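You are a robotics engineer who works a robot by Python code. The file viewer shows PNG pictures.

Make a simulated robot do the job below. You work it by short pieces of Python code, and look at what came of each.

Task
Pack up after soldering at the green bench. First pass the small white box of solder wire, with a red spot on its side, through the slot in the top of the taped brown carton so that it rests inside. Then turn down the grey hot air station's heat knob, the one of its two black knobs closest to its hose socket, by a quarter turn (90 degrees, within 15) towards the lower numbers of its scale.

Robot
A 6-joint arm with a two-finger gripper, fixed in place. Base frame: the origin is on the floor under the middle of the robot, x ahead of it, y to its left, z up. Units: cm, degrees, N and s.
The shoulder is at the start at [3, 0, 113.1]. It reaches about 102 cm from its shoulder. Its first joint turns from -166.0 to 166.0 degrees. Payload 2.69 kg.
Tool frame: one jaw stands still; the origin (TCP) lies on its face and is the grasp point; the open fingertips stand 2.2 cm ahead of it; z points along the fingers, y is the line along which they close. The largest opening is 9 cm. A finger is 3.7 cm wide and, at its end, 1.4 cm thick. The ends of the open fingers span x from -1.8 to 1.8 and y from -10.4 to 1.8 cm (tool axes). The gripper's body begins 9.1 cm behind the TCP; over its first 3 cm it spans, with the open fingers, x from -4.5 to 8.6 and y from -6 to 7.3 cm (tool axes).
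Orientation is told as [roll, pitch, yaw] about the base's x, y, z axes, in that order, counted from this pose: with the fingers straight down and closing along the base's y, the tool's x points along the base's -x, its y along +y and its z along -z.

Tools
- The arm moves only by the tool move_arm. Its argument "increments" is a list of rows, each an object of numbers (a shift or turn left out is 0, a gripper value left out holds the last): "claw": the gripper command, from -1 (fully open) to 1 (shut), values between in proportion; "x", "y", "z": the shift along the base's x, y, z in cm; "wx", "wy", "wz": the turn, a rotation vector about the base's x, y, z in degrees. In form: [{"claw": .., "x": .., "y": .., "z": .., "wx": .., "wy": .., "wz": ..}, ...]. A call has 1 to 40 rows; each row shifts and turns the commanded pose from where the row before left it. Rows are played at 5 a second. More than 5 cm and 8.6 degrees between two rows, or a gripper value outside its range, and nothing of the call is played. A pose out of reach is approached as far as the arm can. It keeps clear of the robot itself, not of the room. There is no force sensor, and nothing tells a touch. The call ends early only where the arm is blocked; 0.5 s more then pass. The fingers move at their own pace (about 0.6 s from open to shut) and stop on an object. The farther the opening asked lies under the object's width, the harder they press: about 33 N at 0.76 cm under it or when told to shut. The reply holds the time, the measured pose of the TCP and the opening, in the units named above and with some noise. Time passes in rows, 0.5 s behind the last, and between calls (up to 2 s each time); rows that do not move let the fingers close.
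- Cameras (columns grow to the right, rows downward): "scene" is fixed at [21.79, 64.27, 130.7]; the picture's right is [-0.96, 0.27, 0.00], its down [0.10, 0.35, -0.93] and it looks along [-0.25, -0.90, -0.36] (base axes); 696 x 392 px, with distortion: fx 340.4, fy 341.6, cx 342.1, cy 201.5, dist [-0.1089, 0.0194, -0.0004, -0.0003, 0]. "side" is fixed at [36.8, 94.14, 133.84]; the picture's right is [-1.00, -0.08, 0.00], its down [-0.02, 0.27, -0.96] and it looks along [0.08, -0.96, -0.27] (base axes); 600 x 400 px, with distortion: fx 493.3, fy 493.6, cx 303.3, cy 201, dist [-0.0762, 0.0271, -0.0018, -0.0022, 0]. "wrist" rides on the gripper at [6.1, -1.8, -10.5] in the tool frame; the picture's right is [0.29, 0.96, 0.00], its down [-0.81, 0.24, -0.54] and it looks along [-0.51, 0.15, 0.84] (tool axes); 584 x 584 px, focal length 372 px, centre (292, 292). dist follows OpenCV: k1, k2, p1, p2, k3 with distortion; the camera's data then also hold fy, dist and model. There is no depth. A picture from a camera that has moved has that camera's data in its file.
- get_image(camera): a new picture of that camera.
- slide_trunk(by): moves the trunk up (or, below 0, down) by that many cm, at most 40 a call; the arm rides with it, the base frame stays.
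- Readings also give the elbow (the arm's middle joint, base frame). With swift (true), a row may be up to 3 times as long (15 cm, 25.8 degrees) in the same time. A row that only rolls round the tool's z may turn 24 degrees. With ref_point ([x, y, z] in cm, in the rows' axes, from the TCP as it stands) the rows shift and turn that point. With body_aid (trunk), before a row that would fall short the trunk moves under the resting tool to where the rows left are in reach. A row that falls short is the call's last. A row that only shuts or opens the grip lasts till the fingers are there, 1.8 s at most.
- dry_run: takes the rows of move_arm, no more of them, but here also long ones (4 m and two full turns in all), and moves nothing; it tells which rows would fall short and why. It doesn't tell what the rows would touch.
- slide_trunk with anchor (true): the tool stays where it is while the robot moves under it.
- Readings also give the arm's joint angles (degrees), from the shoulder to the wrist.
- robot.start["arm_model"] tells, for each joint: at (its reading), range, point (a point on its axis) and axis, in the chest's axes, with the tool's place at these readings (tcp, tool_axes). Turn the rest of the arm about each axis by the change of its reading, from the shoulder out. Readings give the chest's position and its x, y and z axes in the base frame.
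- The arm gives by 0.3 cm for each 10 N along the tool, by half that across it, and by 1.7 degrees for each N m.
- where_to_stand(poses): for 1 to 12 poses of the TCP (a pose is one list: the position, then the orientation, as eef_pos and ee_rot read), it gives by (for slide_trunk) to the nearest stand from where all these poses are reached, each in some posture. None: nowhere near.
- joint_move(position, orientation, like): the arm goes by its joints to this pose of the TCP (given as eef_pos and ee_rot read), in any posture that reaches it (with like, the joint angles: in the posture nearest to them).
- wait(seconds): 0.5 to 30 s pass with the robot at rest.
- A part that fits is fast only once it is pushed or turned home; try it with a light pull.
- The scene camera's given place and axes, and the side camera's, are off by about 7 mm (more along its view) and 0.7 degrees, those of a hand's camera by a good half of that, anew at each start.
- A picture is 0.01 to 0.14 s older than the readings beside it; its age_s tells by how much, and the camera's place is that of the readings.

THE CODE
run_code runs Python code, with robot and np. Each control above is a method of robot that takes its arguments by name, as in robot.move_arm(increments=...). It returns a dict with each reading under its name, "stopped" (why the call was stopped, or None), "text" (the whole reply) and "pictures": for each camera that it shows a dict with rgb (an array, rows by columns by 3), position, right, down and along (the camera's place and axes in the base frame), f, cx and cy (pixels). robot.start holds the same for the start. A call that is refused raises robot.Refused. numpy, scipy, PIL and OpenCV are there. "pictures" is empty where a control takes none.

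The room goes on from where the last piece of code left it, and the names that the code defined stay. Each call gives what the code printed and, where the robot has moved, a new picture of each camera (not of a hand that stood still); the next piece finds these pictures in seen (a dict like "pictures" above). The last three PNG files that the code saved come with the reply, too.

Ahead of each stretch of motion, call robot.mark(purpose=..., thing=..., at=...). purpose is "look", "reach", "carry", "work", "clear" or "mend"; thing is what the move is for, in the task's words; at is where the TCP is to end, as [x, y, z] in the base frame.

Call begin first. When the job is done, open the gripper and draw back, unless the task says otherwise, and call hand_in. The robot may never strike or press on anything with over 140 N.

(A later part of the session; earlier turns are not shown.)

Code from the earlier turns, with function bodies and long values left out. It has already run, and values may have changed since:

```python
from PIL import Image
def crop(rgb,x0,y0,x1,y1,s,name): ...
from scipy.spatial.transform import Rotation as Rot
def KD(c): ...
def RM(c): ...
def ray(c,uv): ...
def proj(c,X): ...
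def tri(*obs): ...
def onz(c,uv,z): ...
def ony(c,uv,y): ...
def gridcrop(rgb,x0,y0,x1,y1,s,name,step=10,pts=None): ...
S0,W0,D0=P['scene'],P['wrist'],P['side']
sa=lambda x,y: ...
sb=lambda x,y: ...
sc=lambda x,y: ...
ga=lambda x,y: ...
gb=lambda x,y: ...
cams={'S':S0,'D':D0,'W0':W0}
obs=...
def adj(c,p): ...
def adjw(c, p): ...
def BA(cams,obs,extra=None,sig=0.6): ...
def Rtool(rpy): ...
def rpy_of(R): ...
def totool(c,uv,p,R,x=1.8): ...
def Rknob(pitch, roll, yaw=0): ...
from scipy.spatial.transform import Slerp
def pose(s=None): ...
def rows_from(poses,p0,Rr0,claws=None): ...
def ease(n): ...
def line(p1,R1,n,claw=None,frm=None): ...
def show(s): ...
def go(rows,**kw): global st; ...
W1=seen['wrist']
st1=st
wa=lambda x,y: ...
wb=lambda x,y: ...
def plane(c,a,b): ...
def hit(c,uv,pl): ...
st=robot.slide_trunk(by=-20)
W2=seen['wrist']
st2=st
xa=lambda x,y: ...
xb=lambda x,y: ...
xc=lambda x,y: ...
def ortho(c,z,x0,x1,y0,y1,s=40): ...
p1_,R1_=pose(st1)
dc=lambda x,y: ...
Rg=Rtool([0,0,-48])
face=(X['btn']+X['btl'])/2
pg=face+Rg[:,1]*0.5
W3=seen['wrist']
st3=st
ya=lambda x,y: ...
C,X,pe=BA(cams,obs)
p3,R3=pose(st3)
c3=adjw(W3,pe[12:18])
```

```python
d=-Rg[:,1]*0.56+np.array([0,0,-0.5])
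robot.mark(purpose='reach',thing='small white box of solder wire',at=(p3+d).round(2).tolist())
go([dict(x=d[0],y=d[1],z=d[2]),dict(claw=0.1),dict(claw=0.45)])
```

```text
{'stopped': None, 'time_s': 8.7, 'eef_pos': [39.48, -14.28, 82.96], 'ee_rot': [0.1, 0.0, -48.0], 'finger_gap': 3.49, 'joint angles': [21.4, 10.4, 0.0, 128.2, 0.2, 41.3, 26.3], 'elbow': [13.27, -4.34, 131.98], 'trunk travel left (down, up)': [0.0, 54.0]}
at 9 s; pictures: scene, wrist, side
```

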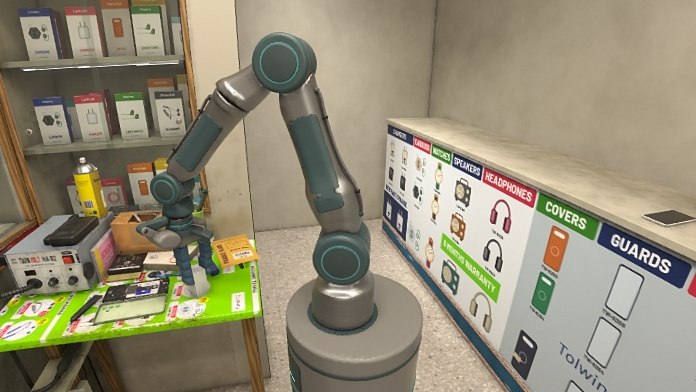

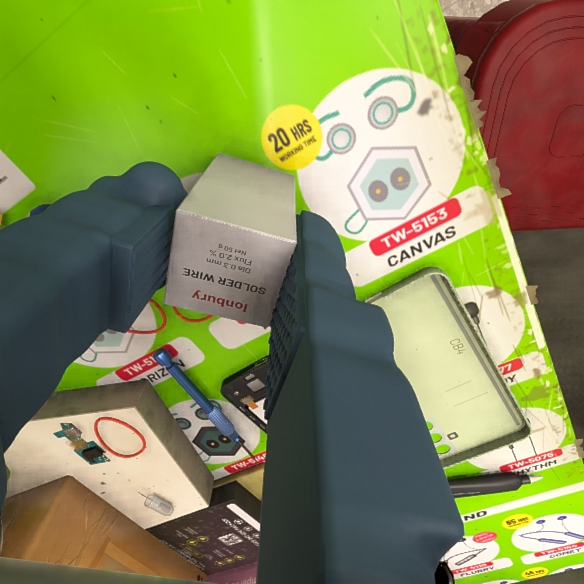

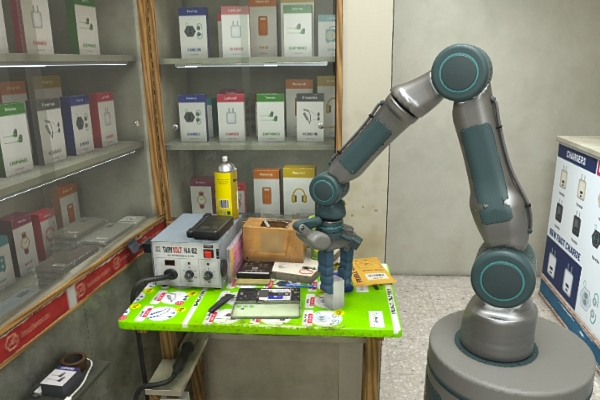

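```python
W4=seen['wrist'];st4=st;p4,R4=pose(st4)
print('can nozzle',tri((C['S'],(50+228/7,60+700/7)),(C['D'],(225,158.5)),(C['W1'],(200,579))))
print('can base', tri((C['S'],sa(385,187)),(C['D'],sb(432,150))))
print('can bar', tri((C['S'],sa(354,137)),(C['D'],sb(416,95)),(C['W1'],(238,464))))
# gripper's body points
def tt(*o,p=p1_,R=R1_): 
    Xw,e=tri(*o); return R.T@(Xw-p),e
# link end seen at yaw 0 (start) and yaw -48
def tcam(c,p,R):
    c2=dict(c); c2['position']=R.T@(c['position']-p)
    for k in('right','down','along'): c2[k]=R.T@c[k]
    return c2
p0_,R0_=pose(robot.start)
TS0,TD0,TS1,TD1=tcam(C['S'],p0_,R0_),tcam(C['D'],p0_,R0_),tcam(C['S'],p1_,R1_),tcam(C['D'],p1_,R1_)
print('link pin',tri((TS0,(50+285/7,60+205/7)),(TS1,(95+172/9,55+243/9)),(TD1,(280+19.2,70+15.0))))
print('horn tip',tri((TS0,(50+66/7,60+375/7)),(TS1,(95+170/9,55+352/9)),(TD1,(280+12.3,70+27.0)),(TD0,(280+105/7,70+275/7))))
print('servo far corner',totool(C['D'],(280+85/7,70+452/7),p0_,R0_,-4.5))
gridcrop(W4['rgb'],50,120,360,430,3,'a.png',step=20)
# model
slot=np.array([(52.45,-37.95),(59.85,-38.7),(59.7,-44.6),(53.8,-43.9),(51.85,-42.3)])
sd_a=np.array([59.5,-44.73,89.1]);sd_c=np.array([57.25,-43.13,86.03]);u=np.array([-0.54,0.35,-0.765]);sd_e=sd_c+u*(86.03-79.2)/0.765
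print(sd_e)
def boxpts(x,y,z,n=(5,5,15)):
    g=np.stack(np.meshgrid(np.linspace(*x,n[0]),np.linspace(*y,n[1]),np.linspace(*z,n[2])),-1).reshape(-1,3);return g
BOX=boxpts((-1.55,1.83),(-3.52,0),(-0.5,6.75),(7,7,25))
FIX=np.vstack([boxpts((-1.8,1.8),(0,1.35),(-3.3,1.2),(5,2,16)),boxpts((-1.8,1.8),(0,.7),(1.2,2.2),(5,2,4)),boxpts((-1.8,1.8),(0,1.95),(-8,-3.3),(5,2,10))])
def MOV(op):
    # jaw at opening 5.0, turned about its pivot
    g=np.vstack([boxpts((-1.8,1.8),(-7.0,-5.15),(-7,1.6),(5,3,25))]); a=np.arcsin((op-5.0)/8.4)
    q=g[:,1:]-[-4.5,-8]; g[:,1]=-4.5+q[:,0]*np.cos(a)-q[:,1]*np.sin(a); g[:,2]=-8+q[:,0]*np.sin(a)+q[:,1]*np.cos(a); return g
def dseg(Pw,a,b):
    t=np.clip((Pw-a)@(b-a)/((b-a)@(b-a)),0,1);return np.linalg.norm(Pw-(a+t[:,None]*(b-a)),axis=1)
def dslot(Pw):
    e=np.roll(slot,-1,0)-slot;n=np.c_[e[:,1],-e[:,0]]/np.linalg.norm(e,axis=1)[:,None]
    d=np.min(((Pw[:,None,:2]-slot[None])*n[None]).sum(-1),1)
    dz=np.abs(Pw[:,2]-88.55)-0.2
    return np.where(dz<0,d,np.where(d>0,np.hypot(d,dz),dz))
def dsd(Pw): return np.minimum(dseg(Pw,sd_a,sd_c)-0.3,dseg(Pw,sd_c,sd_e)-0.5)
def dwall(Pw):
    m=Pw[:,2]<88.5; q=Pw[m]
    if not len(q): return 9
    return np.min((-36.95-0.112*(q[:,0]-47.2))-q[:,1])
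def Rins(al,be,yaw): return Rot.from_euler('yx',[-al,be],degrees=True).as_matrix()@Rtool([0,0,yaw])
def clear(v,drop,rep=False):
    x,y,al,be,yaw=v;R=Rins(al,be,yaw)
    z=78.75+drop-(BOX@R.T)[:,2].min(); p=np.array([x,y,z])
    B=BOX@R.T+p;F=np.vstack([FIX,MOV(3.5),MOV(4.0)])@R.T+p
    c=[dslot(B).min(),dslot(F).min(),dsd(B).min(),dsd(F).min(),dwall(B),min(dsd(B-[0,0,h]).min() for h in np.linspace(0,drop,5))]
    return (p,np.array(c)) if rep else min(c)
from scipy.optimize import differential_evolution as DE
for drop in (0.3,1,2,3,4):
    r=DE(lambda v:-clear(v,drop),[(56,60),(-42,-39),(-5,24),(-12,12),(-125,-80)],seed=1,maxiter=40,popsize=10,tol=1e-3,polish=False)
    print(drop,r.x,clear(r.x,drop,True))
```

```text
can nozzle (array([ 70.13, -43.73, 107.15]), [[0.5, 0.6], [0.1, 0.3], [0.1, 3.5]])
can base (array([ 69.93, -42.23,  90.04]), [[0.0, 0.0], [-0.0, 0.0]])
can bar (array([ 70.47, -40.8 ,  94.61]), [[0.3, 0.5], [0.3, 0.2], [0.3, 1.9]])
link pin (array([  1.72,   8.84, -15.84]), [[-0.5, -0.8], [-0.4, -0.0], [0.5, 0.5]])
horn tip (array([ -3.16,   7.08, -13.33]), [[-1.1, -1.6], [0.1, 0.6], [0.2, -0.4], [0.3, 1.2]])
servo far corner [-4.5  -0.63 -8.54]
[ 52.43 -40.01  79.2 ]
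0.3 [ 58.53 -40.32   2.61   2.53 -97.74] (array([ 58.53, -40.32,  86.  ]), array([ 1.76, -0.16, -0.14,  0.45, -0.16, -0.16]))
1 [ 58.56 -40.24   4.47   1.9  -96.24] (array([ 58.56, -40.24,  86.8 ]), array([ 0.98, -0.13, -0.05,  0.81, -0.11, -0.11]))
2 [ 58.48 -40.3    8.71   1.89 -96.27] (array([ 58.48, -40.3 ,  88.01]), array([-0.09, -0.11,  0.09,  1.22, -0.1 , -0.11]))
3 [ 58.48 -40.62  22.45   0.39 -99.3 ] (array([ 58.48, -40.62,  89.42]), array([-0.01, -0.15,  0.42,  1.31,  0.02, -0.05]))
4 [ 58.25 -40.44  21.8    1.39 -96.15] (array([ 58.25, -40.44,  90.4 ]), array([-0.07, -0.05,  0.57,  1.65, -0.07, -0.08]))
at 9 s; pictures: a.png
```

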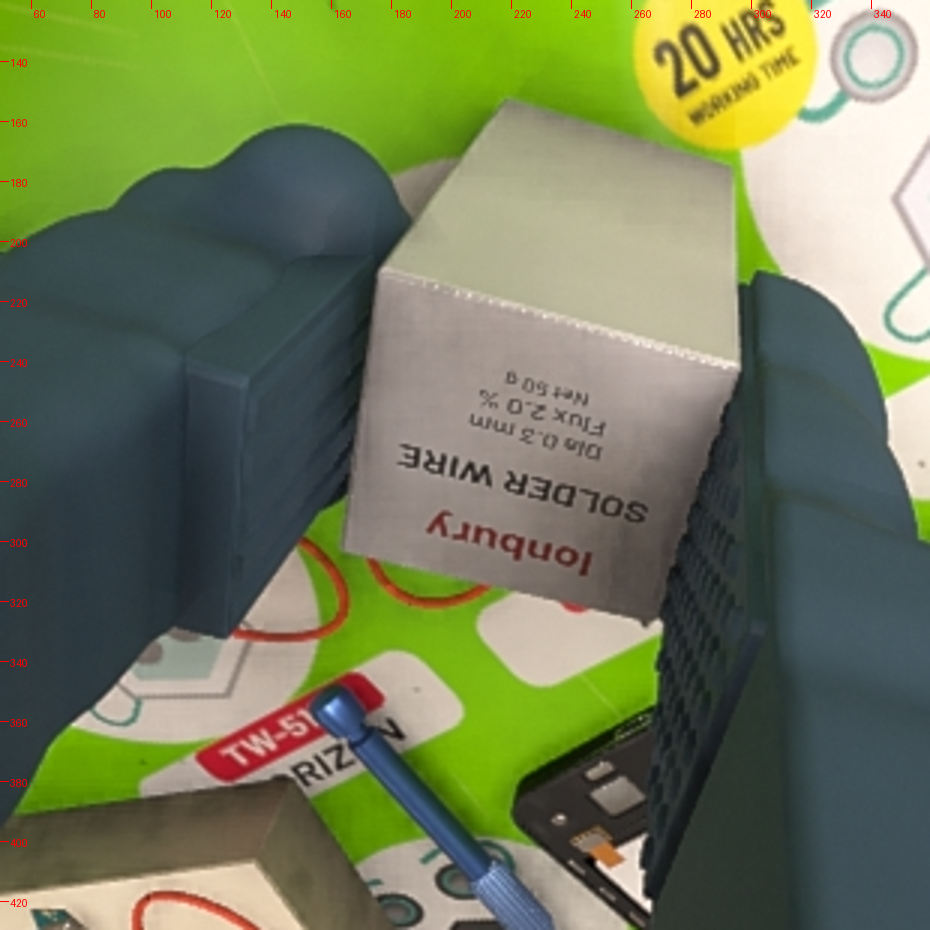

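```python
for al in (10,15,20):
  for drop in (1.5,2.5,3.2,4):
    def f(w):
        p,c=clear([w[0],w[1],al,w[2],w[3]],drop,True); return -min(min(c[:5]),c[5]+0.5)
    r=DE(f,[(56,60),(-42,-39),(-8,8),(-110,-85)],seed=1,maxiter=30,popsize=8,tol=1e-3,polish=False)
    print(al,drop,r.x,clear([r.x[0],r.x[1],al,r.x[2],r.x[3]],drop,True))
```

```text
10 1.5 [ 58.65 -40.63   4.72 -92.78] (array([ 58.65, -40.63,  87.61]), array([ 0.28, -0.11, -0.12,  0.64, -0.11, -0.34]))
10 2.5 [ 58.49 -40.5    3.38 -91.86] (array([ 58.49, -40.5 ,  88.59]), array([ 0.09, -0.08, -0.08,  1.29, -0.07, -0.38]))
10 3.2 [ 58.17 -41.01   7.81 -94.98] (array([ 58.17, -41.01,  89.33]), array([ 0.46, -0.02, -0.02,  0.89, -0.02, -0.47]))
10 4 [ 58.5  -40.66   2.84 -96.13] (array([ 58.5 , -40.66,  90.08]), array([ 0.12,  0.15,  0.13,  1.32,  0.13, -0.35]))
15 1.5 [ 58.7  -40.93   5.81 -93.68] (array([ 58.7 , -40.93,  87.8 ]), array([ 0.56, -0.2 , -0.15,  0.36,  0.01, -0.43]))
15 2.5 [ 58.49 -40.67   2.45 -91.64] (array([ 58.49, -40.67,  88.75]), array([ 0.24, -0.17, -0.14,  1.12,  0.15, -0.41]))
15 3.2 [ 58.19 -41.01   4.14 -98.03] (array([ 58.19, -41.01,  89.48]), array([ 0.4 , -0.01,  0.  ,  0.86,  0.16, -0.47]))
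15 4 [ 58.28 -40.65   2.27 -95.02] (array([ 58.28, -40.65,  90.26]), array([ 0.15,  0.16,  0.15,  1.37,  0.17, -0.37]))
20 1.5 [ 58.87 -40.94   4.81 -91.55] (array([ 58.87, -40.94,  87.91]), array([ 0.54, -0.35, -0.17, -0.08,  0.07, -0.45]))
20 2.5 [ 58.47 -40.99   3.49 -91.83] (array([ 58.47, -40.99,  88.89]), array([ 0.54, -0.26, -0.21,  0.83,  0.31, -0.46]))
20 3.2 [ 58.56 -40.72   2.48 -91.45] (array([ 58.56, -40.72,  89.57]), array([ 0.22,  0.06,  0.08,  1.27,  0.13, -0.44]))
20 4 [ 58.19 -40.9    4.45 -93.81] (array([ 58.19, -40.9 ,  90.41]), array([ 0.29,  0.13,  0.22,  1.28,  0.14, -0.37]))
at 9 s; pictures: none, as the robot has not moved
```

```python
camT=tcam(adjw(W4,pe[12:18]),p4,R4)
def wcam(p,R,rgb=None):
    c=dict(camT);c['position']=p+R@camT['position']
    for k in('right','down','along'): c[k]=R@camT[k]
    return c
sl3=np.c_[slot,np.full(5,88.7)]
from PIL import ImageDraw
ims=[]
for pp,al,yaw in [((50,-29,97.5),10,-78),((53,-33,97.5),12,-86),((55,-36,97.5),14,-92),((55.5,-40.9,97),15,-95)]:
    c=wcam(np.array(pp,float),Rins(al,1,yaw)); im=Image.fromarray(W4['rgb']);d=ImageDraw.Draw(im)
    q=proj(c,sl3);d.line([tuple(a) for a in np.vstack([q,q[:1]])],fill=(255,0,255),width=2)
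    q=proj(c,[sd_a,sd_c,sd_e]);d.line([tuple(a) for a in q],fill=(255,0,0),width=2)
    ims.append(np.array(im))
Image.fromarray(np.vstack([np.hstack(ims[:2]),np.hstack(ims[2:])])).save('a.png')
```

```text
at 9 s; pictures: a.png
```

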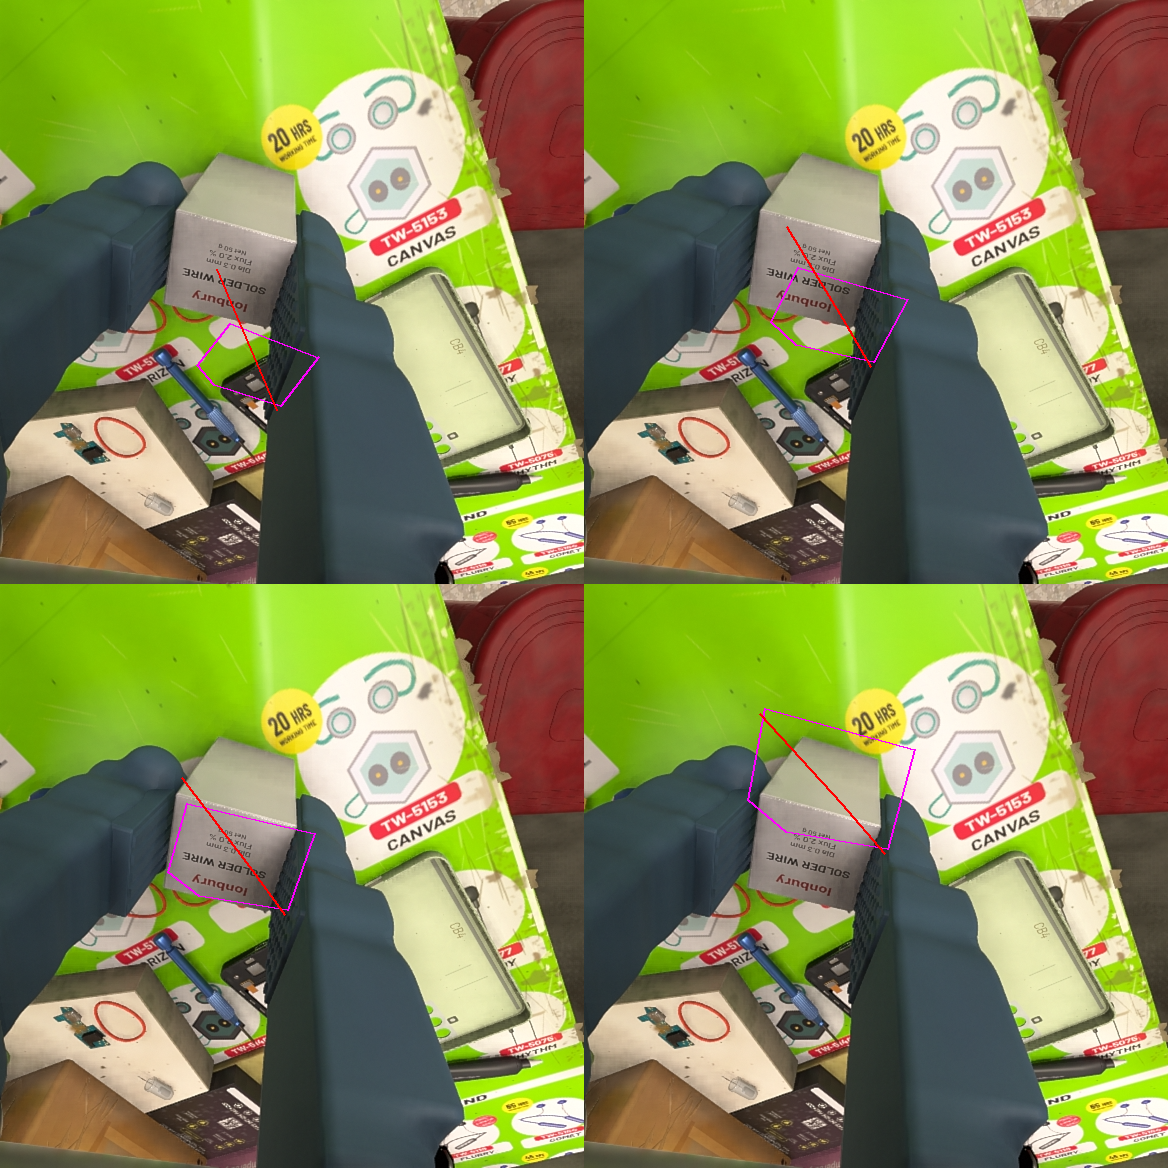

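```python
def bez(ctrl,R1,n,claw=None,frm=None,rot=lambda u:u):
    p0,Ra=frm or pose(); Pn=np.vstack([p0]+[np.array(c,float) for c in ctrl])
    t=np.linspace(0,1,400);m=len(Pn)-1
    from scipy.special import comb
    B=sum(comb(m,i)*(t**i*(1-t)**(m-i))[:,None]*Pn[i] for i in range(m+1))
    L=np.r_[0,np.cumsum(np.linalg.norm(np.diff(B,axis=0),axis=1))];L/=L[-1]
    sl=Slerp([0,1],Rot.from_matrix([Ra,R1]))
    ps=[(np.array([np.interp(u,L,B[:,j]) for j in range(3)]),sl(float(np.clip(rot(u),0,1))).as_matrix()) for u in ease(n)]
    cl=claw if isinstance(claw,(list,np.ndarray)) else [claw]*n
    return rows_from(ps,p0,Ra,cl)
rows=bez([(39.5,-14.3,93),(46,-19,97.5),(51.5,-27.5,97.5)],Rins(9,0,-78),11,rot=lambda u:(u-.1)/.9)
print(robot.dry_run(increments=rows)['text'])
robot.mark(purpose='carry',thing='small white box of solder wire',at=[58.3,-40.8,89.5])
go(rows)
W5=seen5=None
```

```text
every row is in reach
{'stopped': None, 'time_s': 11.3, 'eef_pos': [51.63, -27.52, 97.42], 'ee_rot': [8.7, -1.6, -78.3], 'finger_gap': 3.49, 'joint angles': [31.6, 17.4, 0.0, 93.3, 5.4, 61.8, 44.3], 'elbow': [16.62, -8.35, 130.64], 'trunk travel left (down, up)': [0.0, 54.0]}
at 11 s; pictures: scene, wrist, side
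```

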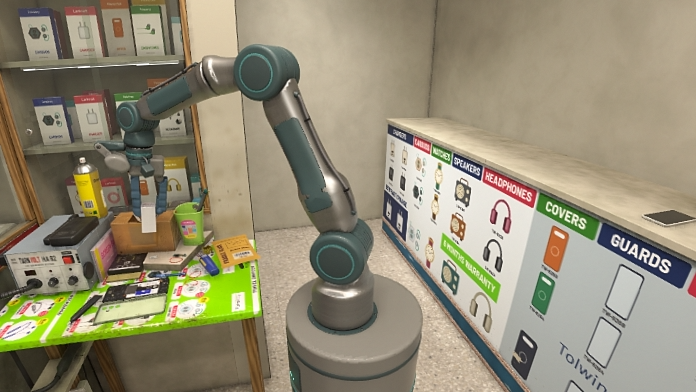

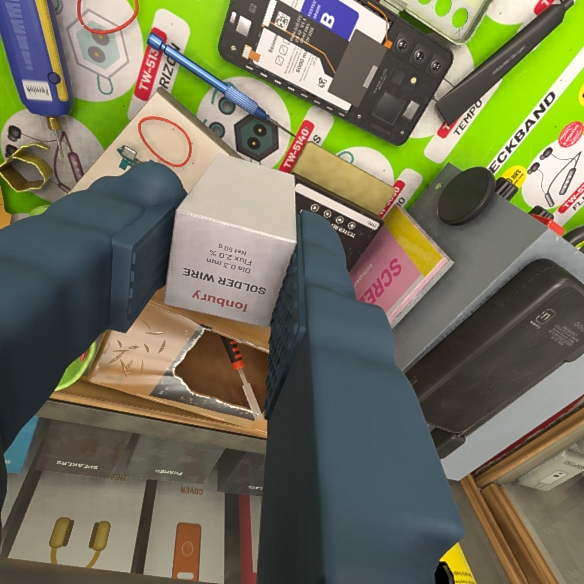

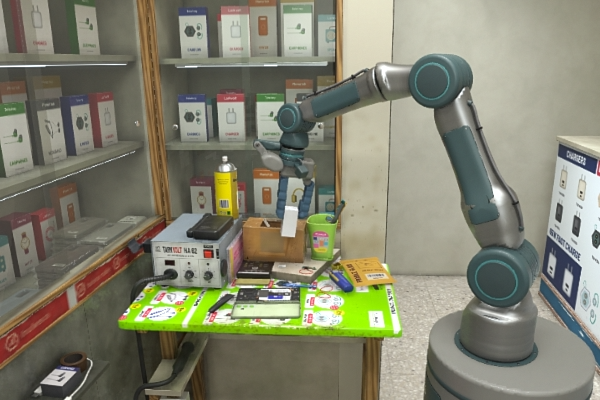

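```python
W5=seen['wrist'];S5=seen['scene'];D5=seen['side'];st5=st;p5,R5=pose(st5)
c5=adjw(W5,pe[12:18])
gridcrop(W5['rgb'],80,290,280,440,6,'a.png',pts=proj(c5,np.vstack([sl3,sd_a,sd_c,X['cBR']])))
gridcrop(W5['rgb'],400,110,584,290,6,'b.png',pts=proj(c5,[X['kh'],X['ka'],X['pw']]))
gridcrop(D5['rgb'],240,95,340,245,8,'c.png')
```

```text
at 11 s; pictures: a.png, b.png, c.png
```

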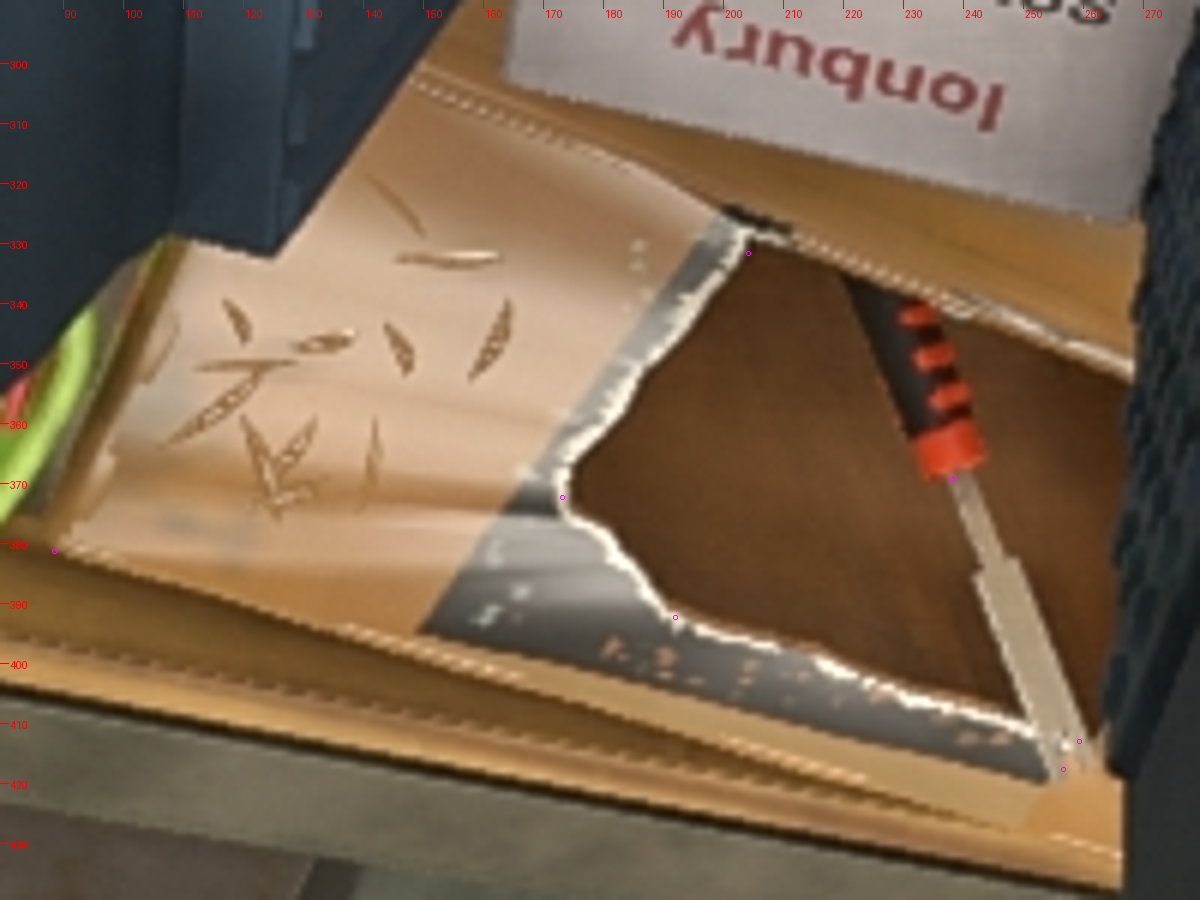

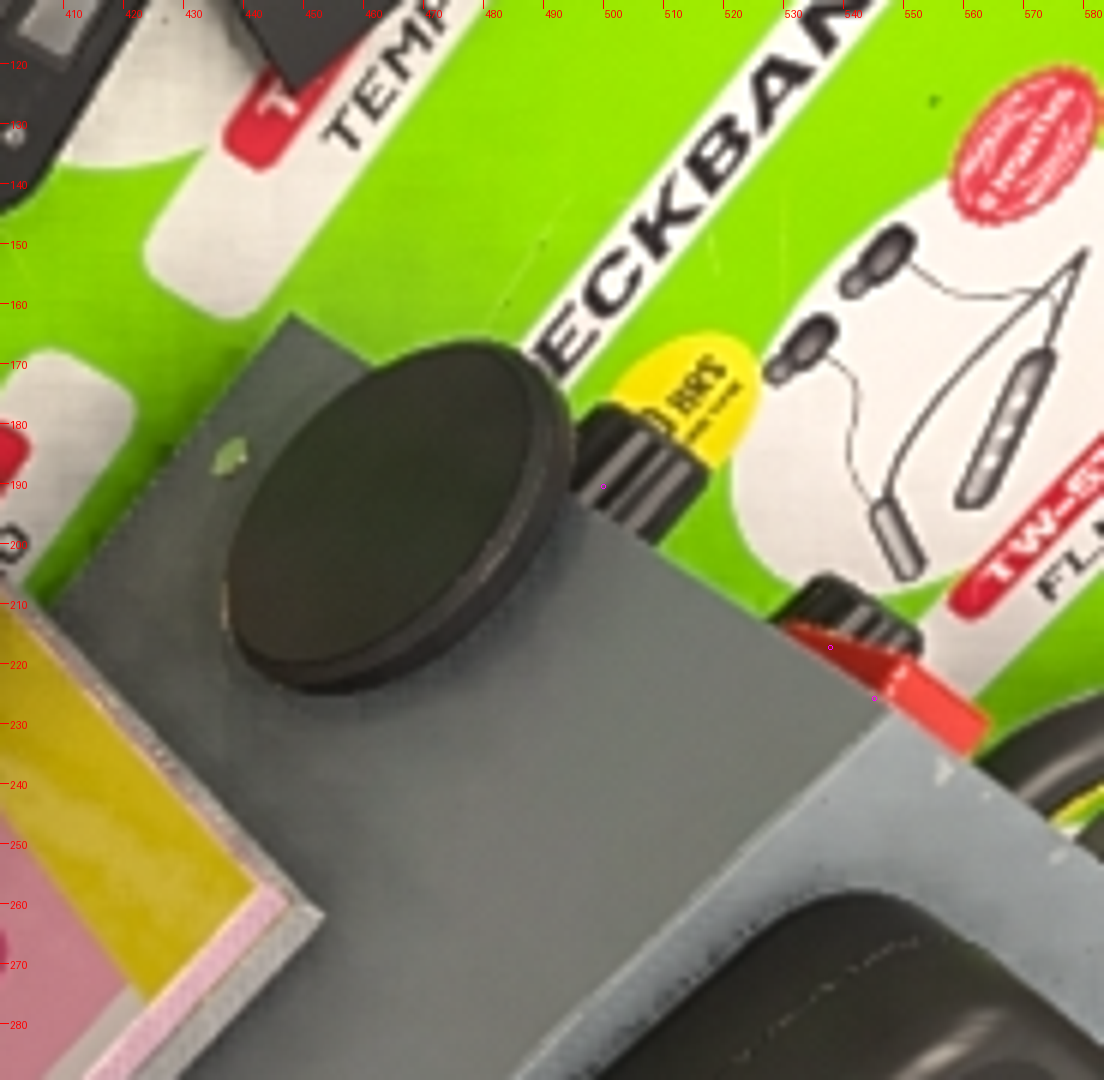

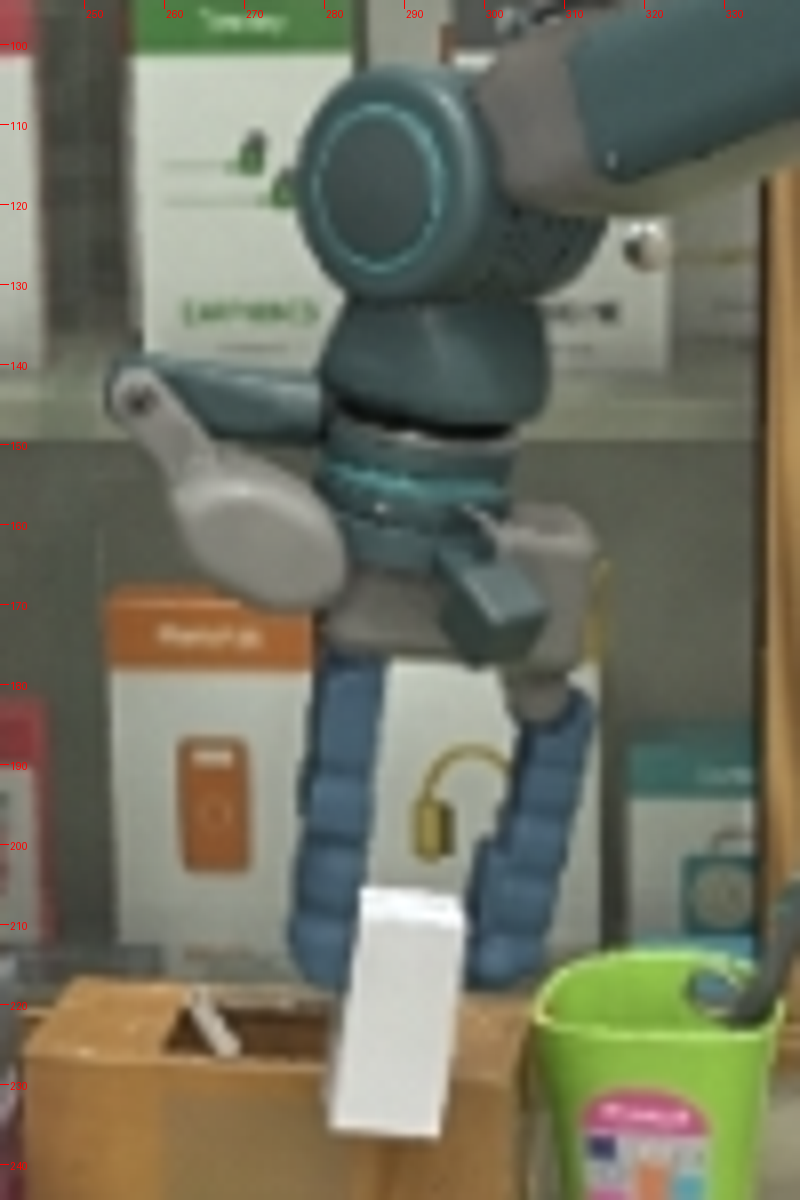

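```python
za=lambda x,y:(80+x/6-.5,290+y/6-.5)
zb=lambda x,y:(400+x/6-.5,110+y/6-.5)
cams['W5']=W5
obs['collar']['W5']=za(957,470); obs['tip']['W5']=za(1072,775); obs['sFR']['W5']=za(745,232); obs['s2']['W5']=za(668,618); obs['cBR']['W5']=za(50,548)
obs['sh']={'W5':za(996,565),'W2':xc(570,413)}
obs['tapeBR']={'W5':za(420,633),'W1':wa(215,692),'W2':xa(160,835)}
gc=lambda x,y:(145+x/12-.5,235+y/12-.5)
obs['stB']={'W5':zb(292,312),'D':gc(918,635),'S':sa(357,476)}
obs['stT']={'W5':zb(893,708),'D':gc(893,100),'S':sa(303,316)}
obs.pop('kh');obs.pop('ka');obs.pop('pw')
obs['khf']={'W5':zb(878,610),'D':gc(525,485),'S':sa(208,453)}
obs['kaf']={'W5':zb(660,438),'D':gc(750,495),'S':sa(288,446)}
C,X,pe=BA(cams,obs);print(pe)
for n in['collar','tip','sh','sFR','sFL','s1','s2','s3','tapeBR','cFR','cFL','stB','stT','khf','kaf','20']: print(n,X[n],[(proj(C[k],X[n])[0]-uv).round(1).tolist() for k,uv in obs[n].items()])
pl=plane(C['W1'],wa(573,750),wa(586,595))
for uv in[(950,450),(915,375),(880,288)]: print(hit(C['W5'],za(*uv),pl))
d=X['collar']-X['tip'];print(d/np.linalg.norm(d))
Image.fromarray(np.vstack([ortho(C[k],88.7,49,62,-47,-36,55) for k in('W1','W5')])).save('a.png')
```

```text
[-0.08  0.24 -0.02  0.36  0.34  0.18  0.08  0.04  0.07 -0.1  -0.38 -0.32
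  0.2   0.17  0.1   0.05  0.15  0.08]
collar [ 57.2  -42.98  86.12] [[0.4, -0.4], [0.1, -0.1], [-0.1, 0.4]]
tip [ 59.62 -44.82  89.11] [[-0.5, -0.1], [-0.7, -0.3], [-0.4, -1.0], [-0.1, -0.2], [-0.1, -0.7]]
sh [ 58.03 -43.61  87.02] [[-0.2, 0.1], [0.3, 0.0]]
sFR [ 52.29 -37.75  88.71] [[-0.0, -0.2], [-0.2, 0.0], [0.1, 0.1], [0.1, -0.1], [-0.2, 0.0]]
sFL [ 59.77 -38.47  88.82] [[-0.2, 0.1], [0.1, 0.1], [-0.6, -0.3], [0.2, 0.3]]
s1 [ 51.77 -42.3   88.72] [[0.0, 0.0], [-0.0, -0.0]]
s2 [ 53.71 -43.94  88.79] [[0.1, -0.1], [-0.1, -0.0], [0.1, 0.0]]
s3 [ 60.   -44.74  88.59] [[0.4, 0.1], [-0.3, -0.1]]
tapeBR [ 51.02 -45.16  88.76] [[-0.3, -0.3], [-0.3, 0.7], [0.3, 0.0]]
cFR [ 47.23 -36.55  88.57] [[-0.0, -0.1], [0.3, 0.9], [-0.8, -0.4], [0.4, 0.6]]
cFL [ 64.82 -38.55  88.77] [[-0.5, 0.1], [-0.0, -0.3], [0.2, -0.5], [-0.4, 0.0]]
stB [ 67.77 -22.1   77.1 ] [[0.8, 0.5], [0.3, -0.0], [0.9, 0.6]]
stT [ 67.84 -22.12  89.55] [[0.1, 0.0], [-0.5, 0.2], [0.7, -0.2]]
khf [ 76.2  -21.24  80.86] [[-0.4, -0.4], [-0.2, -0.2], [-0.2, -0.2]]
kaf [ 71.04 -20.98  80.86] [[-0.2, -0.1], [0.1, -0.1], [-0.4, -0.0]]
20 [ 36.91 -12.33  76.15] [[-0.2, -0.2], [-0.0, 0.2], [0.4, -0.9], [-0.0, -0.0], [-0.0, 0.4], [0.1, 0.0]]
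[ 57.21 -43.17  85.55]
[ 56.45 -42.63  84.86]
[ 55.8  -42.32  83.65]
[-0.57  0.43 -0.7 ]
at 11 s; pictures: a.png
```

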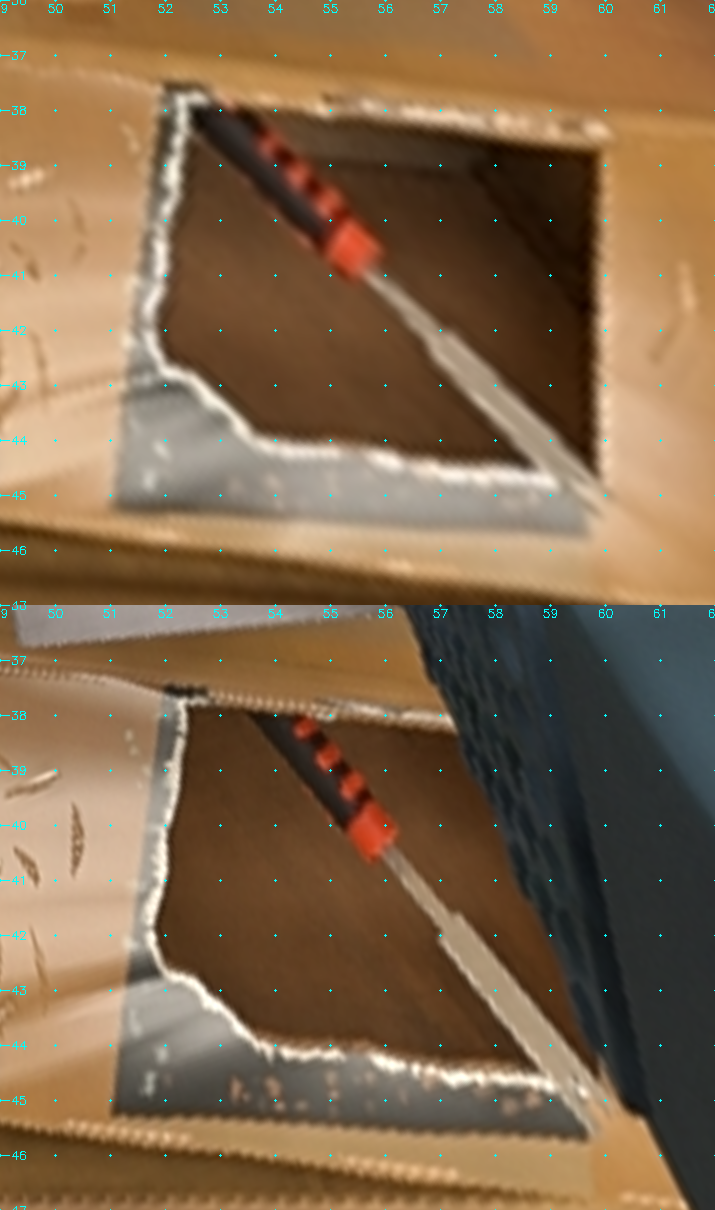

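```python
slot=np.array([(52.45,-37.85),(59.85,-38.62),(59.75,-44.6),(53.8,-43.9),(51.85,-42.3)])
sd_a=np.array([59.62,-44.82,89.11]);sd_c=np.array([57.2,-43.0,86.1]);u=np.array([-0.56,0.40,-0.725]);sd_e=sd_c+u*(86.1-79.2)/0.725
def dsd(Pw): return np.minimum(dseg(Pw,sd_a,sd_c)-0.25,dseg(Pw,sd_c+u*.3,sd_e)-0.43)
BOX=boxpts((-1.55,1.83),(-3.52,0),(-0.5,6.75),(2,2,60))
BOX=np.vstack([BOX,boxpts((-1.55,1.83),(-3.52,0),(6.75,6.75),(12,12,1))])
def dwall(Pw):
    q=Pw[Pw[:,2]<88.5]
    return np.min((-36.9-0.112*(q[:,0]-47.2))-q[:,1]) if len(q) else 9
for al in (4,8,12):
  for drop in (3,4,4.6,5.2):
    def f(w):
        p,c=clear([w[0],w[1],al,w[2],w[3]],drop,True); return -(min(c[2],c[3],c[5]+0.3)-10*max(0,0.15-min(c[0],c[1],c[4])))
    r=DE(f,[(56,60),(-42,-39),(-4,8),(-110,-85)],seed=1,maxiter=50,popsize=8,tol=1e-3,polish=False)
    print(al,drop,r.x,clear([r.x[0],r.x[1],al,r.x[2],r.x[3]],drop,True))
```

```text
4 3 [ 58.37 -40.99  -3.95 -92.11] (array([ 58.37, -40.99,  88.84]), array([0.69, 0.04, 0.56, 0.56, 1.02, 0.52]))
4 4 [ 58.19 -41.12   4.93 -94.2 ] (array([ 58.19, -41.12,  89.82]), array([ 0.68,  0.15, -0.07,  0.74,  0.52, -0.07]))
4 4.6 [ 58.83 -41.25  -0.07 -90.96] (array([ 58.83, -41.25,  90.33]), array([0.84, 0.15, 0.14, 0.85, 1.17, 0.14]))
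4 5.2 [  58.43  -41.57    7.96 -103.58] (array([ 58.43, -41.57,  90.97]), array([ 0.39,  0.38, -0.02,  0.88,  0.15, -0.33]))
8 3 [ 58.22 -41.15   0.75 -95.81] (array([ 58.22, -41.15,  88.96]), array([0.83, 0.02, 0.12, 0.49, 0.98, 0.12]))
8 4 [ 58.38 -41.34  -4.   -96.44] (array([ 58.38, -41.34,  90.03]), array([1.02, 0.15, 0.48, 0.48, 1.42, 0.45]))
8 4.6 [ 58.65 -41.17  -3.14 -90.94] (array([ 58.65, -41.17,  90.61]), array([0.81, 0.15, 0.31, 0.96, 1.24, 0.31]))
8 5.2 [ 59.24 -41.83  -2.35 -91.32] (array([ 59.24, -41.83,  91.19]), array([0.15, 0.15, 0.45, 0.71, 1.82, 0.45]))
12 3 [ 58.18 -41.24  -3.96 -96.47] (array([ 58.18, -41.24,  89.17]), array([ 0.94, -0.05,  0.35,  0.36,  1.3 ,  0.35]))
12 4 [ 58.25 -41.54  -4.   -99.59] (array([ 58.25, -41.54,  90.16]), array([0.89, 0.15, 0.38, 0.38, 1.45, 0.14]))
12 4.6 [ 58.25 -41.58  -3.99 -99.18] (array([ 58.25, -41.58,  90.76]), array([0.77, 0.15, 0.39, 0.65, 1.54, 0.12]))
12 5.2 [ 58.78 -41.91  -3.99 -96.91] (array([ 58.78, -41.91,  91.37]), array([0.19, 0.16, 0.46, 0.71, 1.99, 0.23]))
at 11 s; pictures: none, as the robot has not moved
```

```python
SDP=np.vstack([sd_a+(sd_c-sd_a)*t for t in np.linspace(0,1,20)]+[sd_c+u*t for t in np.linspace(.3,9.5,70)]);SDR=np.r_[np.full(20,.25),np.full(70,.43)]
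def sdbox(Q,lo,hi):
    c=(np.array(lo)+hi)/2;h=(np.array(hi)-np.array(lo))/2;q=np.abs(Q-c)-h
    return np.linalg.norm(np.maximum(q,0),axis=1)+np.minimum(q.max(1),0)
def bsd(p,R): return (sdbox((SDP-p)@R,(-1.55,-3.52,-0.5),(1.83,0,6.75))-SDR).min()
FG=np.vstack([FIX,MOV(3.5),MOV(4.0)])
def clearp(p,R,drop=0):
    B=BOX@R.T+p;F=FG@R.T+p
    return np.array([dslot(B).min(),dslot(F).min(),bsd(p,R),dsd(F).min(),dwall(B),min(bsd(p-[0,0,h],R) for h in np.linspace(0,drop,5))])
def clear(v,drop,rep=False):
    x,y,al,be,yaw=v;R=Rins(al,be,yaw)
    p=np.array([x,y,78.75+drop-(BOX@R.T)[:,2].min()]);c=clearp(p,R,drop)
    return (p,c) if rep else min(c)
for al in (4,8,12):
  for drop in (2,3,4,4.6,5.2):
    def f(w):
        p,c=clear([w[0],w[1],al,w[2],w[3]],drop,True); return -(min(c[2],c[3],c[5]+0.3)-10*max(0,0.15-min(c[0],c[1],c[4])))
    r=DE(f,[(57,60),(-41.2,-39.5),(-4,8),(-106,-86)],seed=1,maxiter=60,popsize=8,tol=1e-3,polish=False)
    print(al,drop,r.x,clear([r.x[0],r.x[1],al,r.x[2],r.x[3]],drop,True))
```

```text
4 2 [ 58.53 -40.57   4.28 -90.96] (array([ 58.53, -40.57,  87.82]), array([ 0.29, -0.01, -0.49,  1.05,  0.02, -0.64]))
4 3 [ 58.37 -40.84   6.45 -91.01] (array([ 58.37, -40.84,  88.85]), array([ 0.46,  0.06, -0.53,  0.96,  0.06, -0.83]))
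4 4 [ 58.16 -40.88   5.81 -96.59] (array([ 58.16, -40.88,  89.82]), array([ 0.38,  0.15, -0.39,  0.96,  0.15, -0.76]))
4 4.6 [ 58.68 -40.6    2.81 -95.53] (array([ 58.68, -40.6 ,  90.39]), array([ 0.15,  0.15, -0.19,  1.45,  0.2 , -0.49]))
4 5.2 [ 58.81 -40.63   2.25 -95.96] (array([ 58.81, -40.63,  90.98]), array([ 0.15,  0.15, -0.13,  1.69,  0.27, -0.46]))
8 2 [ 58.4  -40.62   4.17 -97.7 ] (array([ 58.4 , -40.62,  88.01]), array([ 0.25, -0.08, -0.2 ,  0.97, -0.08, -0.44]))
8 3 [ 58.26 -40.93   7.15 -92.77] (array([ 58.26, -40.93,  89.05]), array([ 0.52,  0.03, -0.38,  0.91,  0.03, -0.77]))
8 4 [ 58.58 -40.54   1.11 -96.  ] (array([ 58.58, -40.54,  89.97]), array([ 0.15,  0.15, -0.14,  1.35,  0.29, -0.45]))
8 4.6 [ 58.53 -40.62   2.96 -95.65] (array([ 58.53, -40.62,  90.6 ]), array([ 0.15,  0.15, -0.03,  1.52,  0.17, -0.49]))
8 5.2 [ 59.12 -40.52  -1.15 -95.99] (array([ 59.12, -40.52,  91.14]), array([ 0.15,  0.18,  0.02,  1.84,  0.46, -0.28]))
12 2 [ 58.58 -40.67   5.21 -90.98] (array([ 58.58, -40.67,  88.19]), array([ 0.35, -0.09, -0.27,  0.73, -0.09, -0.55]))
12 3 [ 58.29 -40.71   5.41 -90.61] (array([ 58.29, -40.71,  89.2 ]), array([ 0.3 , -0.04, -0.25,  1.19, -0.04, -0.67]))
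12 4 [ 58.43 -40.56   1.73 -96.07] (array([ 58.43, -40.56,  90.15]), array([ 0.15,  0.15,  0.02,  1.4 ,  0.2 , -0.44]))
12 4.6 [ 58.4  -40.63   2.62 -96.08] (array([ 58.4 , -40.63,  90.76]), array([ 0.15,  0.18,  0.11,  1.59,  0.15, -0.47]))
12 5.2 [ 58.88 -40.4   -3.65 -96.  ] (array([ 58.88, -40.4 ,  91.37]), array([ 0.15,  0.19,  0.  ,  1.99,  0.47, -0.3 ]))
at 11 s; pictures: none, as the robot has not moved
```

```python
Rf=Rins(10,0,-96);pf=np.array([58.8,-40.55,91.0])
print(clearp(pf,Rf,5))
ph=pf-Rf[:,2]*6.3+np.array([-0.45,-0.4,0]);print(ph,(BOX@Rf.T+ph)[:,2].min())
for t in np.linspace(0,1,8): print(clearp(ph+(pf-ph)*t,Rf))
rows=bez([(55,-34,97.7),ph],Rf,7)
print(robot.dry_run(increments=rows)['text'])
robot.mark(purpose='carry',thing='small white box of solder wire',at=pf.tolist())
go(rows)
```

```text
[ 0.15  0.18  0.04  1.75  0.38 -0.39]
[ 57.26 -40.95  97.2 ] 89.92080904651776
[1.38 5.61 2.7  6.26 9.   2.7 ]
[0.65 4.73 2.12 5.42 9.   2.12]
[0.47 3.85 1.66 4.61 0.8  1.66]
[0.4  2.98 1.25 3.83 0.71 1.25]
[0.34 2.16 0.68 3.14 0.62 0.68]
[0.28 1.29 0.29 2.56 0.54 0.29]
[ 0.21  0.44 -0.04  2.13  0.46 -0.04]
[0.15 0.18 0.04 1.75 0.38 0.04]
every row is in reach
{'stopped': None, 'time_s': 13.2, 'eef_pos': [57.33, -41.14, 97.29], 'ee_rot': [9.8, 0.6, -95.8], 'finger_gap': 3.49, 'joint angles': [39.2, 35.8, 0.0, 64.5, 6.3, 71.8, 55.1], 'elbow': [24.04, -17.04, 123.69], 'trunk travel left (down, up)': [0.0, 54.0]}
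at 13 s; pictures: scene, wrist, side
```

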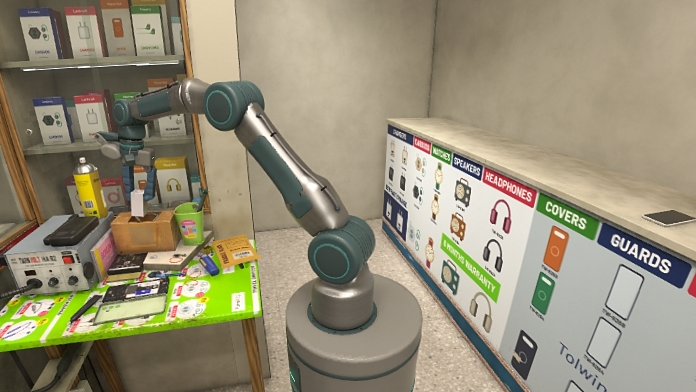

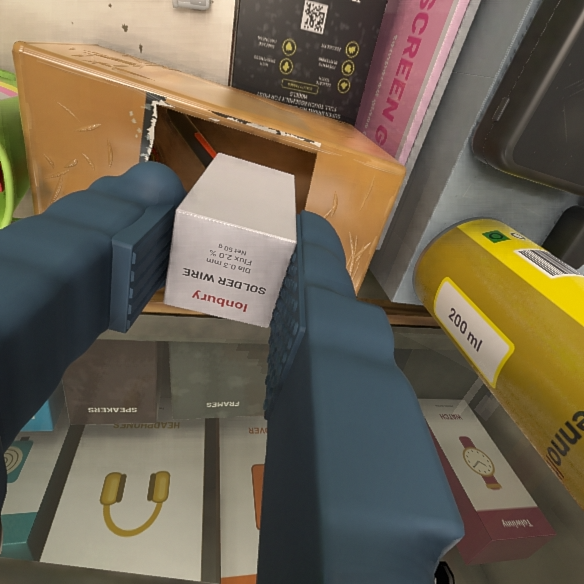

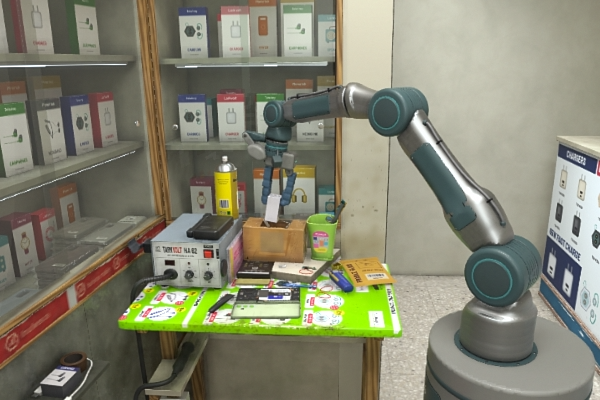

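```python
W6=seen['wrist'];S6=seen['scene'];D6=seen['side'];st6=st;p6,R6=pose(st6)
c6=adjw(W6,pe[12:18])
BC=boxpts((-1.55,1.83),(-3.52,0),(-0.5,6.75),(2,2,2))
sl3=np.c_[slot,np.full(5,88.7)]
gridcrop(W6['rgb'],130,75,345,255,6,'a.png',pts=proj(c6,np.vstack([sl3,[sd_c+u*t for t in range(0,10)],BC@R6.T+p6,X['sFR'],X['sFL']])))
gridcrop(D6['rgb'],205,110,315,240,8,'b.png',pts=proj(C['D'],BC@R6.T+p6))
```

```text
at 13 s; pictures: a.png, b.png
```

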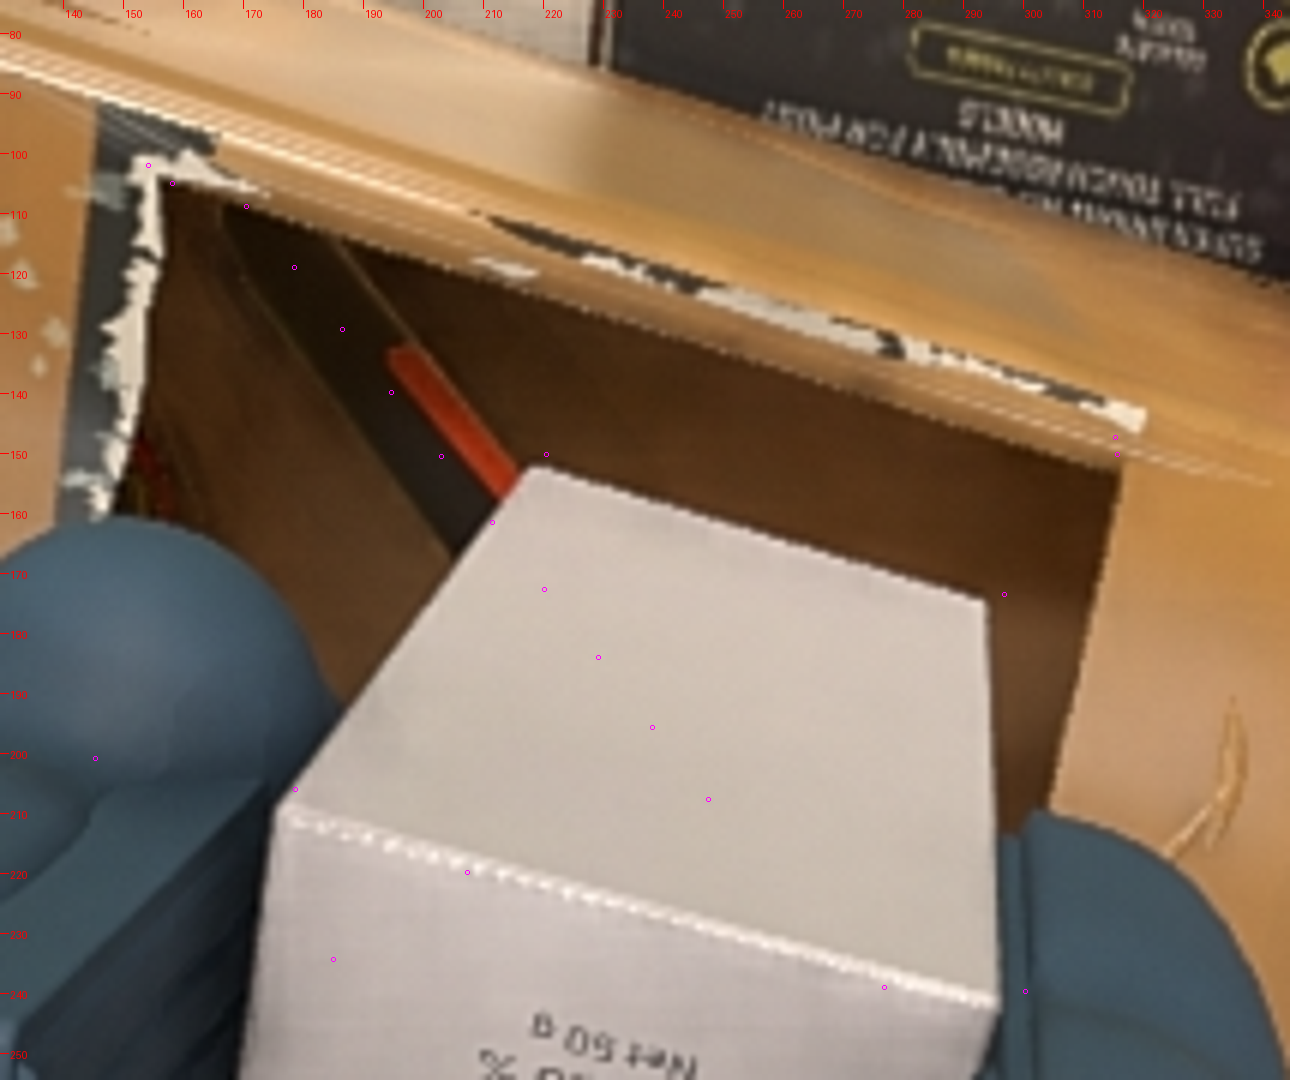

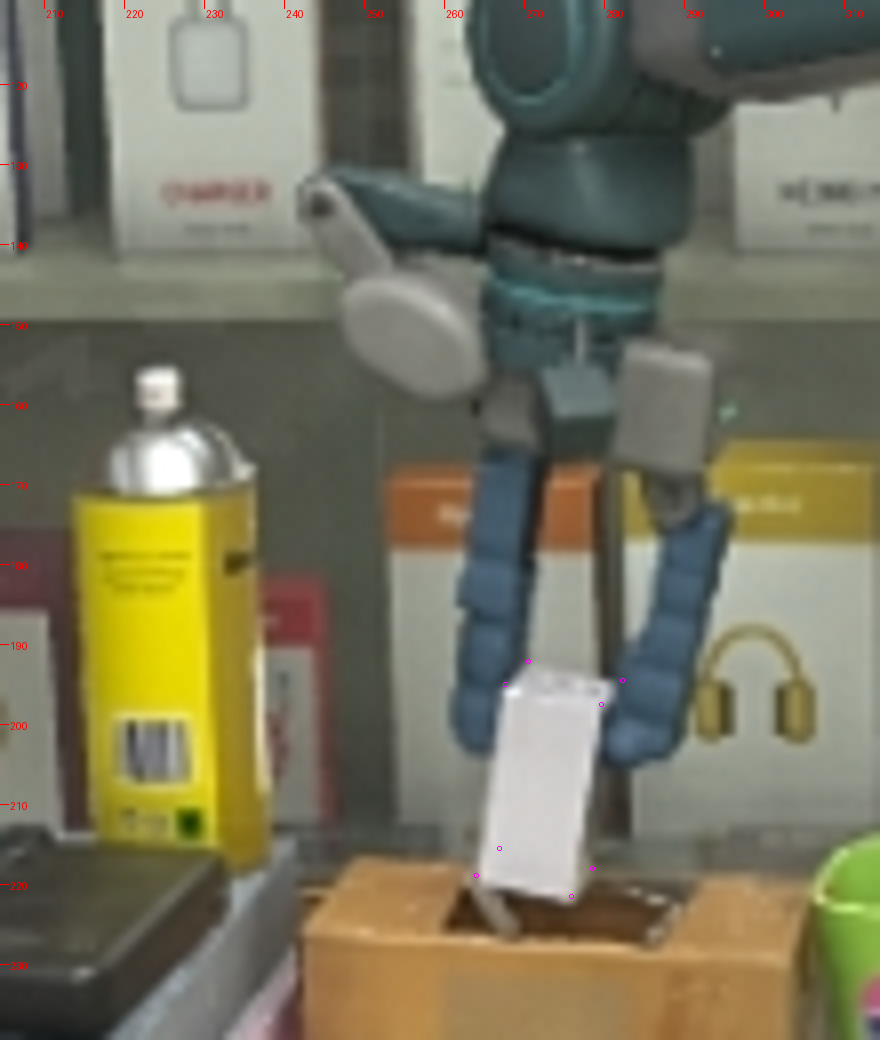

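```python
for Wk,s in((W0,robot.start),(W1,st1),(W2,st2),(W3,st3),(W4,st4),(W5,st5),(W6,st6)):
    t=tcam(Wk,*pose(s));print(t['position'],t['along']*100,t['right']*100)
ua=lambda x,y:(130+x/6-.5,75+y/6-.5)
cT=wcam(np.zeros(3),np.eye(3))
print('box corners in tool',[onz(cT,ua(*uv),zz) for uv,zz in[((530,466),6.75),((988,601),6.75),((275,812),-0.5),((1000,1003),-0.5)]])
print('slot corners',[onz(c6,ua(*uv),88.7) for uv in[(160,180),(640,322),(1121,474),(1050,808)]])
print('box corners, world',[p6+R6@onz(tcam(c6,p6,R6),ua(*uv),zz) for uv,zz in[((530,466),6.75),((988,601),6.75)]])
print((BC@R6.T+p6)[[3,7]],BC[[3,7]])
```

```text
[  6.05  -1.9  -10.64] [-51.51  15.42  84.31] [28.93 95.72  0.17]
[  6.1   -1.89 -10.5 ] [-51.37  15.51  84.39] [28.98 95.71  0.04]
[  6.1   -1.67 -10.46] [-51.27  15.55  84.43] [29.   95.71 -0.01]
[  6.22  -1.91 -10.6 ] [-51.29  15.39  84.45] [28.89 95.73  0.1 ]
[  6.24  -1.74 -10.51] [-51.27  15.63  84.41] [29.02 95.7  -0.08]
[  6.18  -1.88 -10.49] [-51.39  15.54  84.36] [28.99 95.7   0.03]
[  6.19  -1.81 -10.45] [-51.25  15.46  84.47] [28.85 95.75 -0.02]
box corners in tool [array([ 1.8 , -3.53,  6.75]), array([ 1.83, -0.01,  6.75]), array([ 1.78, -3.52, -0.5 ]), array([ 1.82, -0.01, -0.5 ])]
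slot corners [array([ 52.37, -37.84,  88.7 ]), array([ 55.88, -38.24,  88.7 ]), array([ 59.92, -38.77,  88.7 ]), array([ 59.94, -41.71,  88.7 ])]
box corners, world [array([ 55.1 , -39.11,  90.04]), array([ 58.56, -39.44,  90.64])]
[[ 55.21 -39.01  90.06]
 [ 58.66 -39.37  90.66]] [[ 1.83 -3.52  6.75]
 [ 1.83  0.    6.75]]
at 13 s; pictures: none, as the robot has not moved
```

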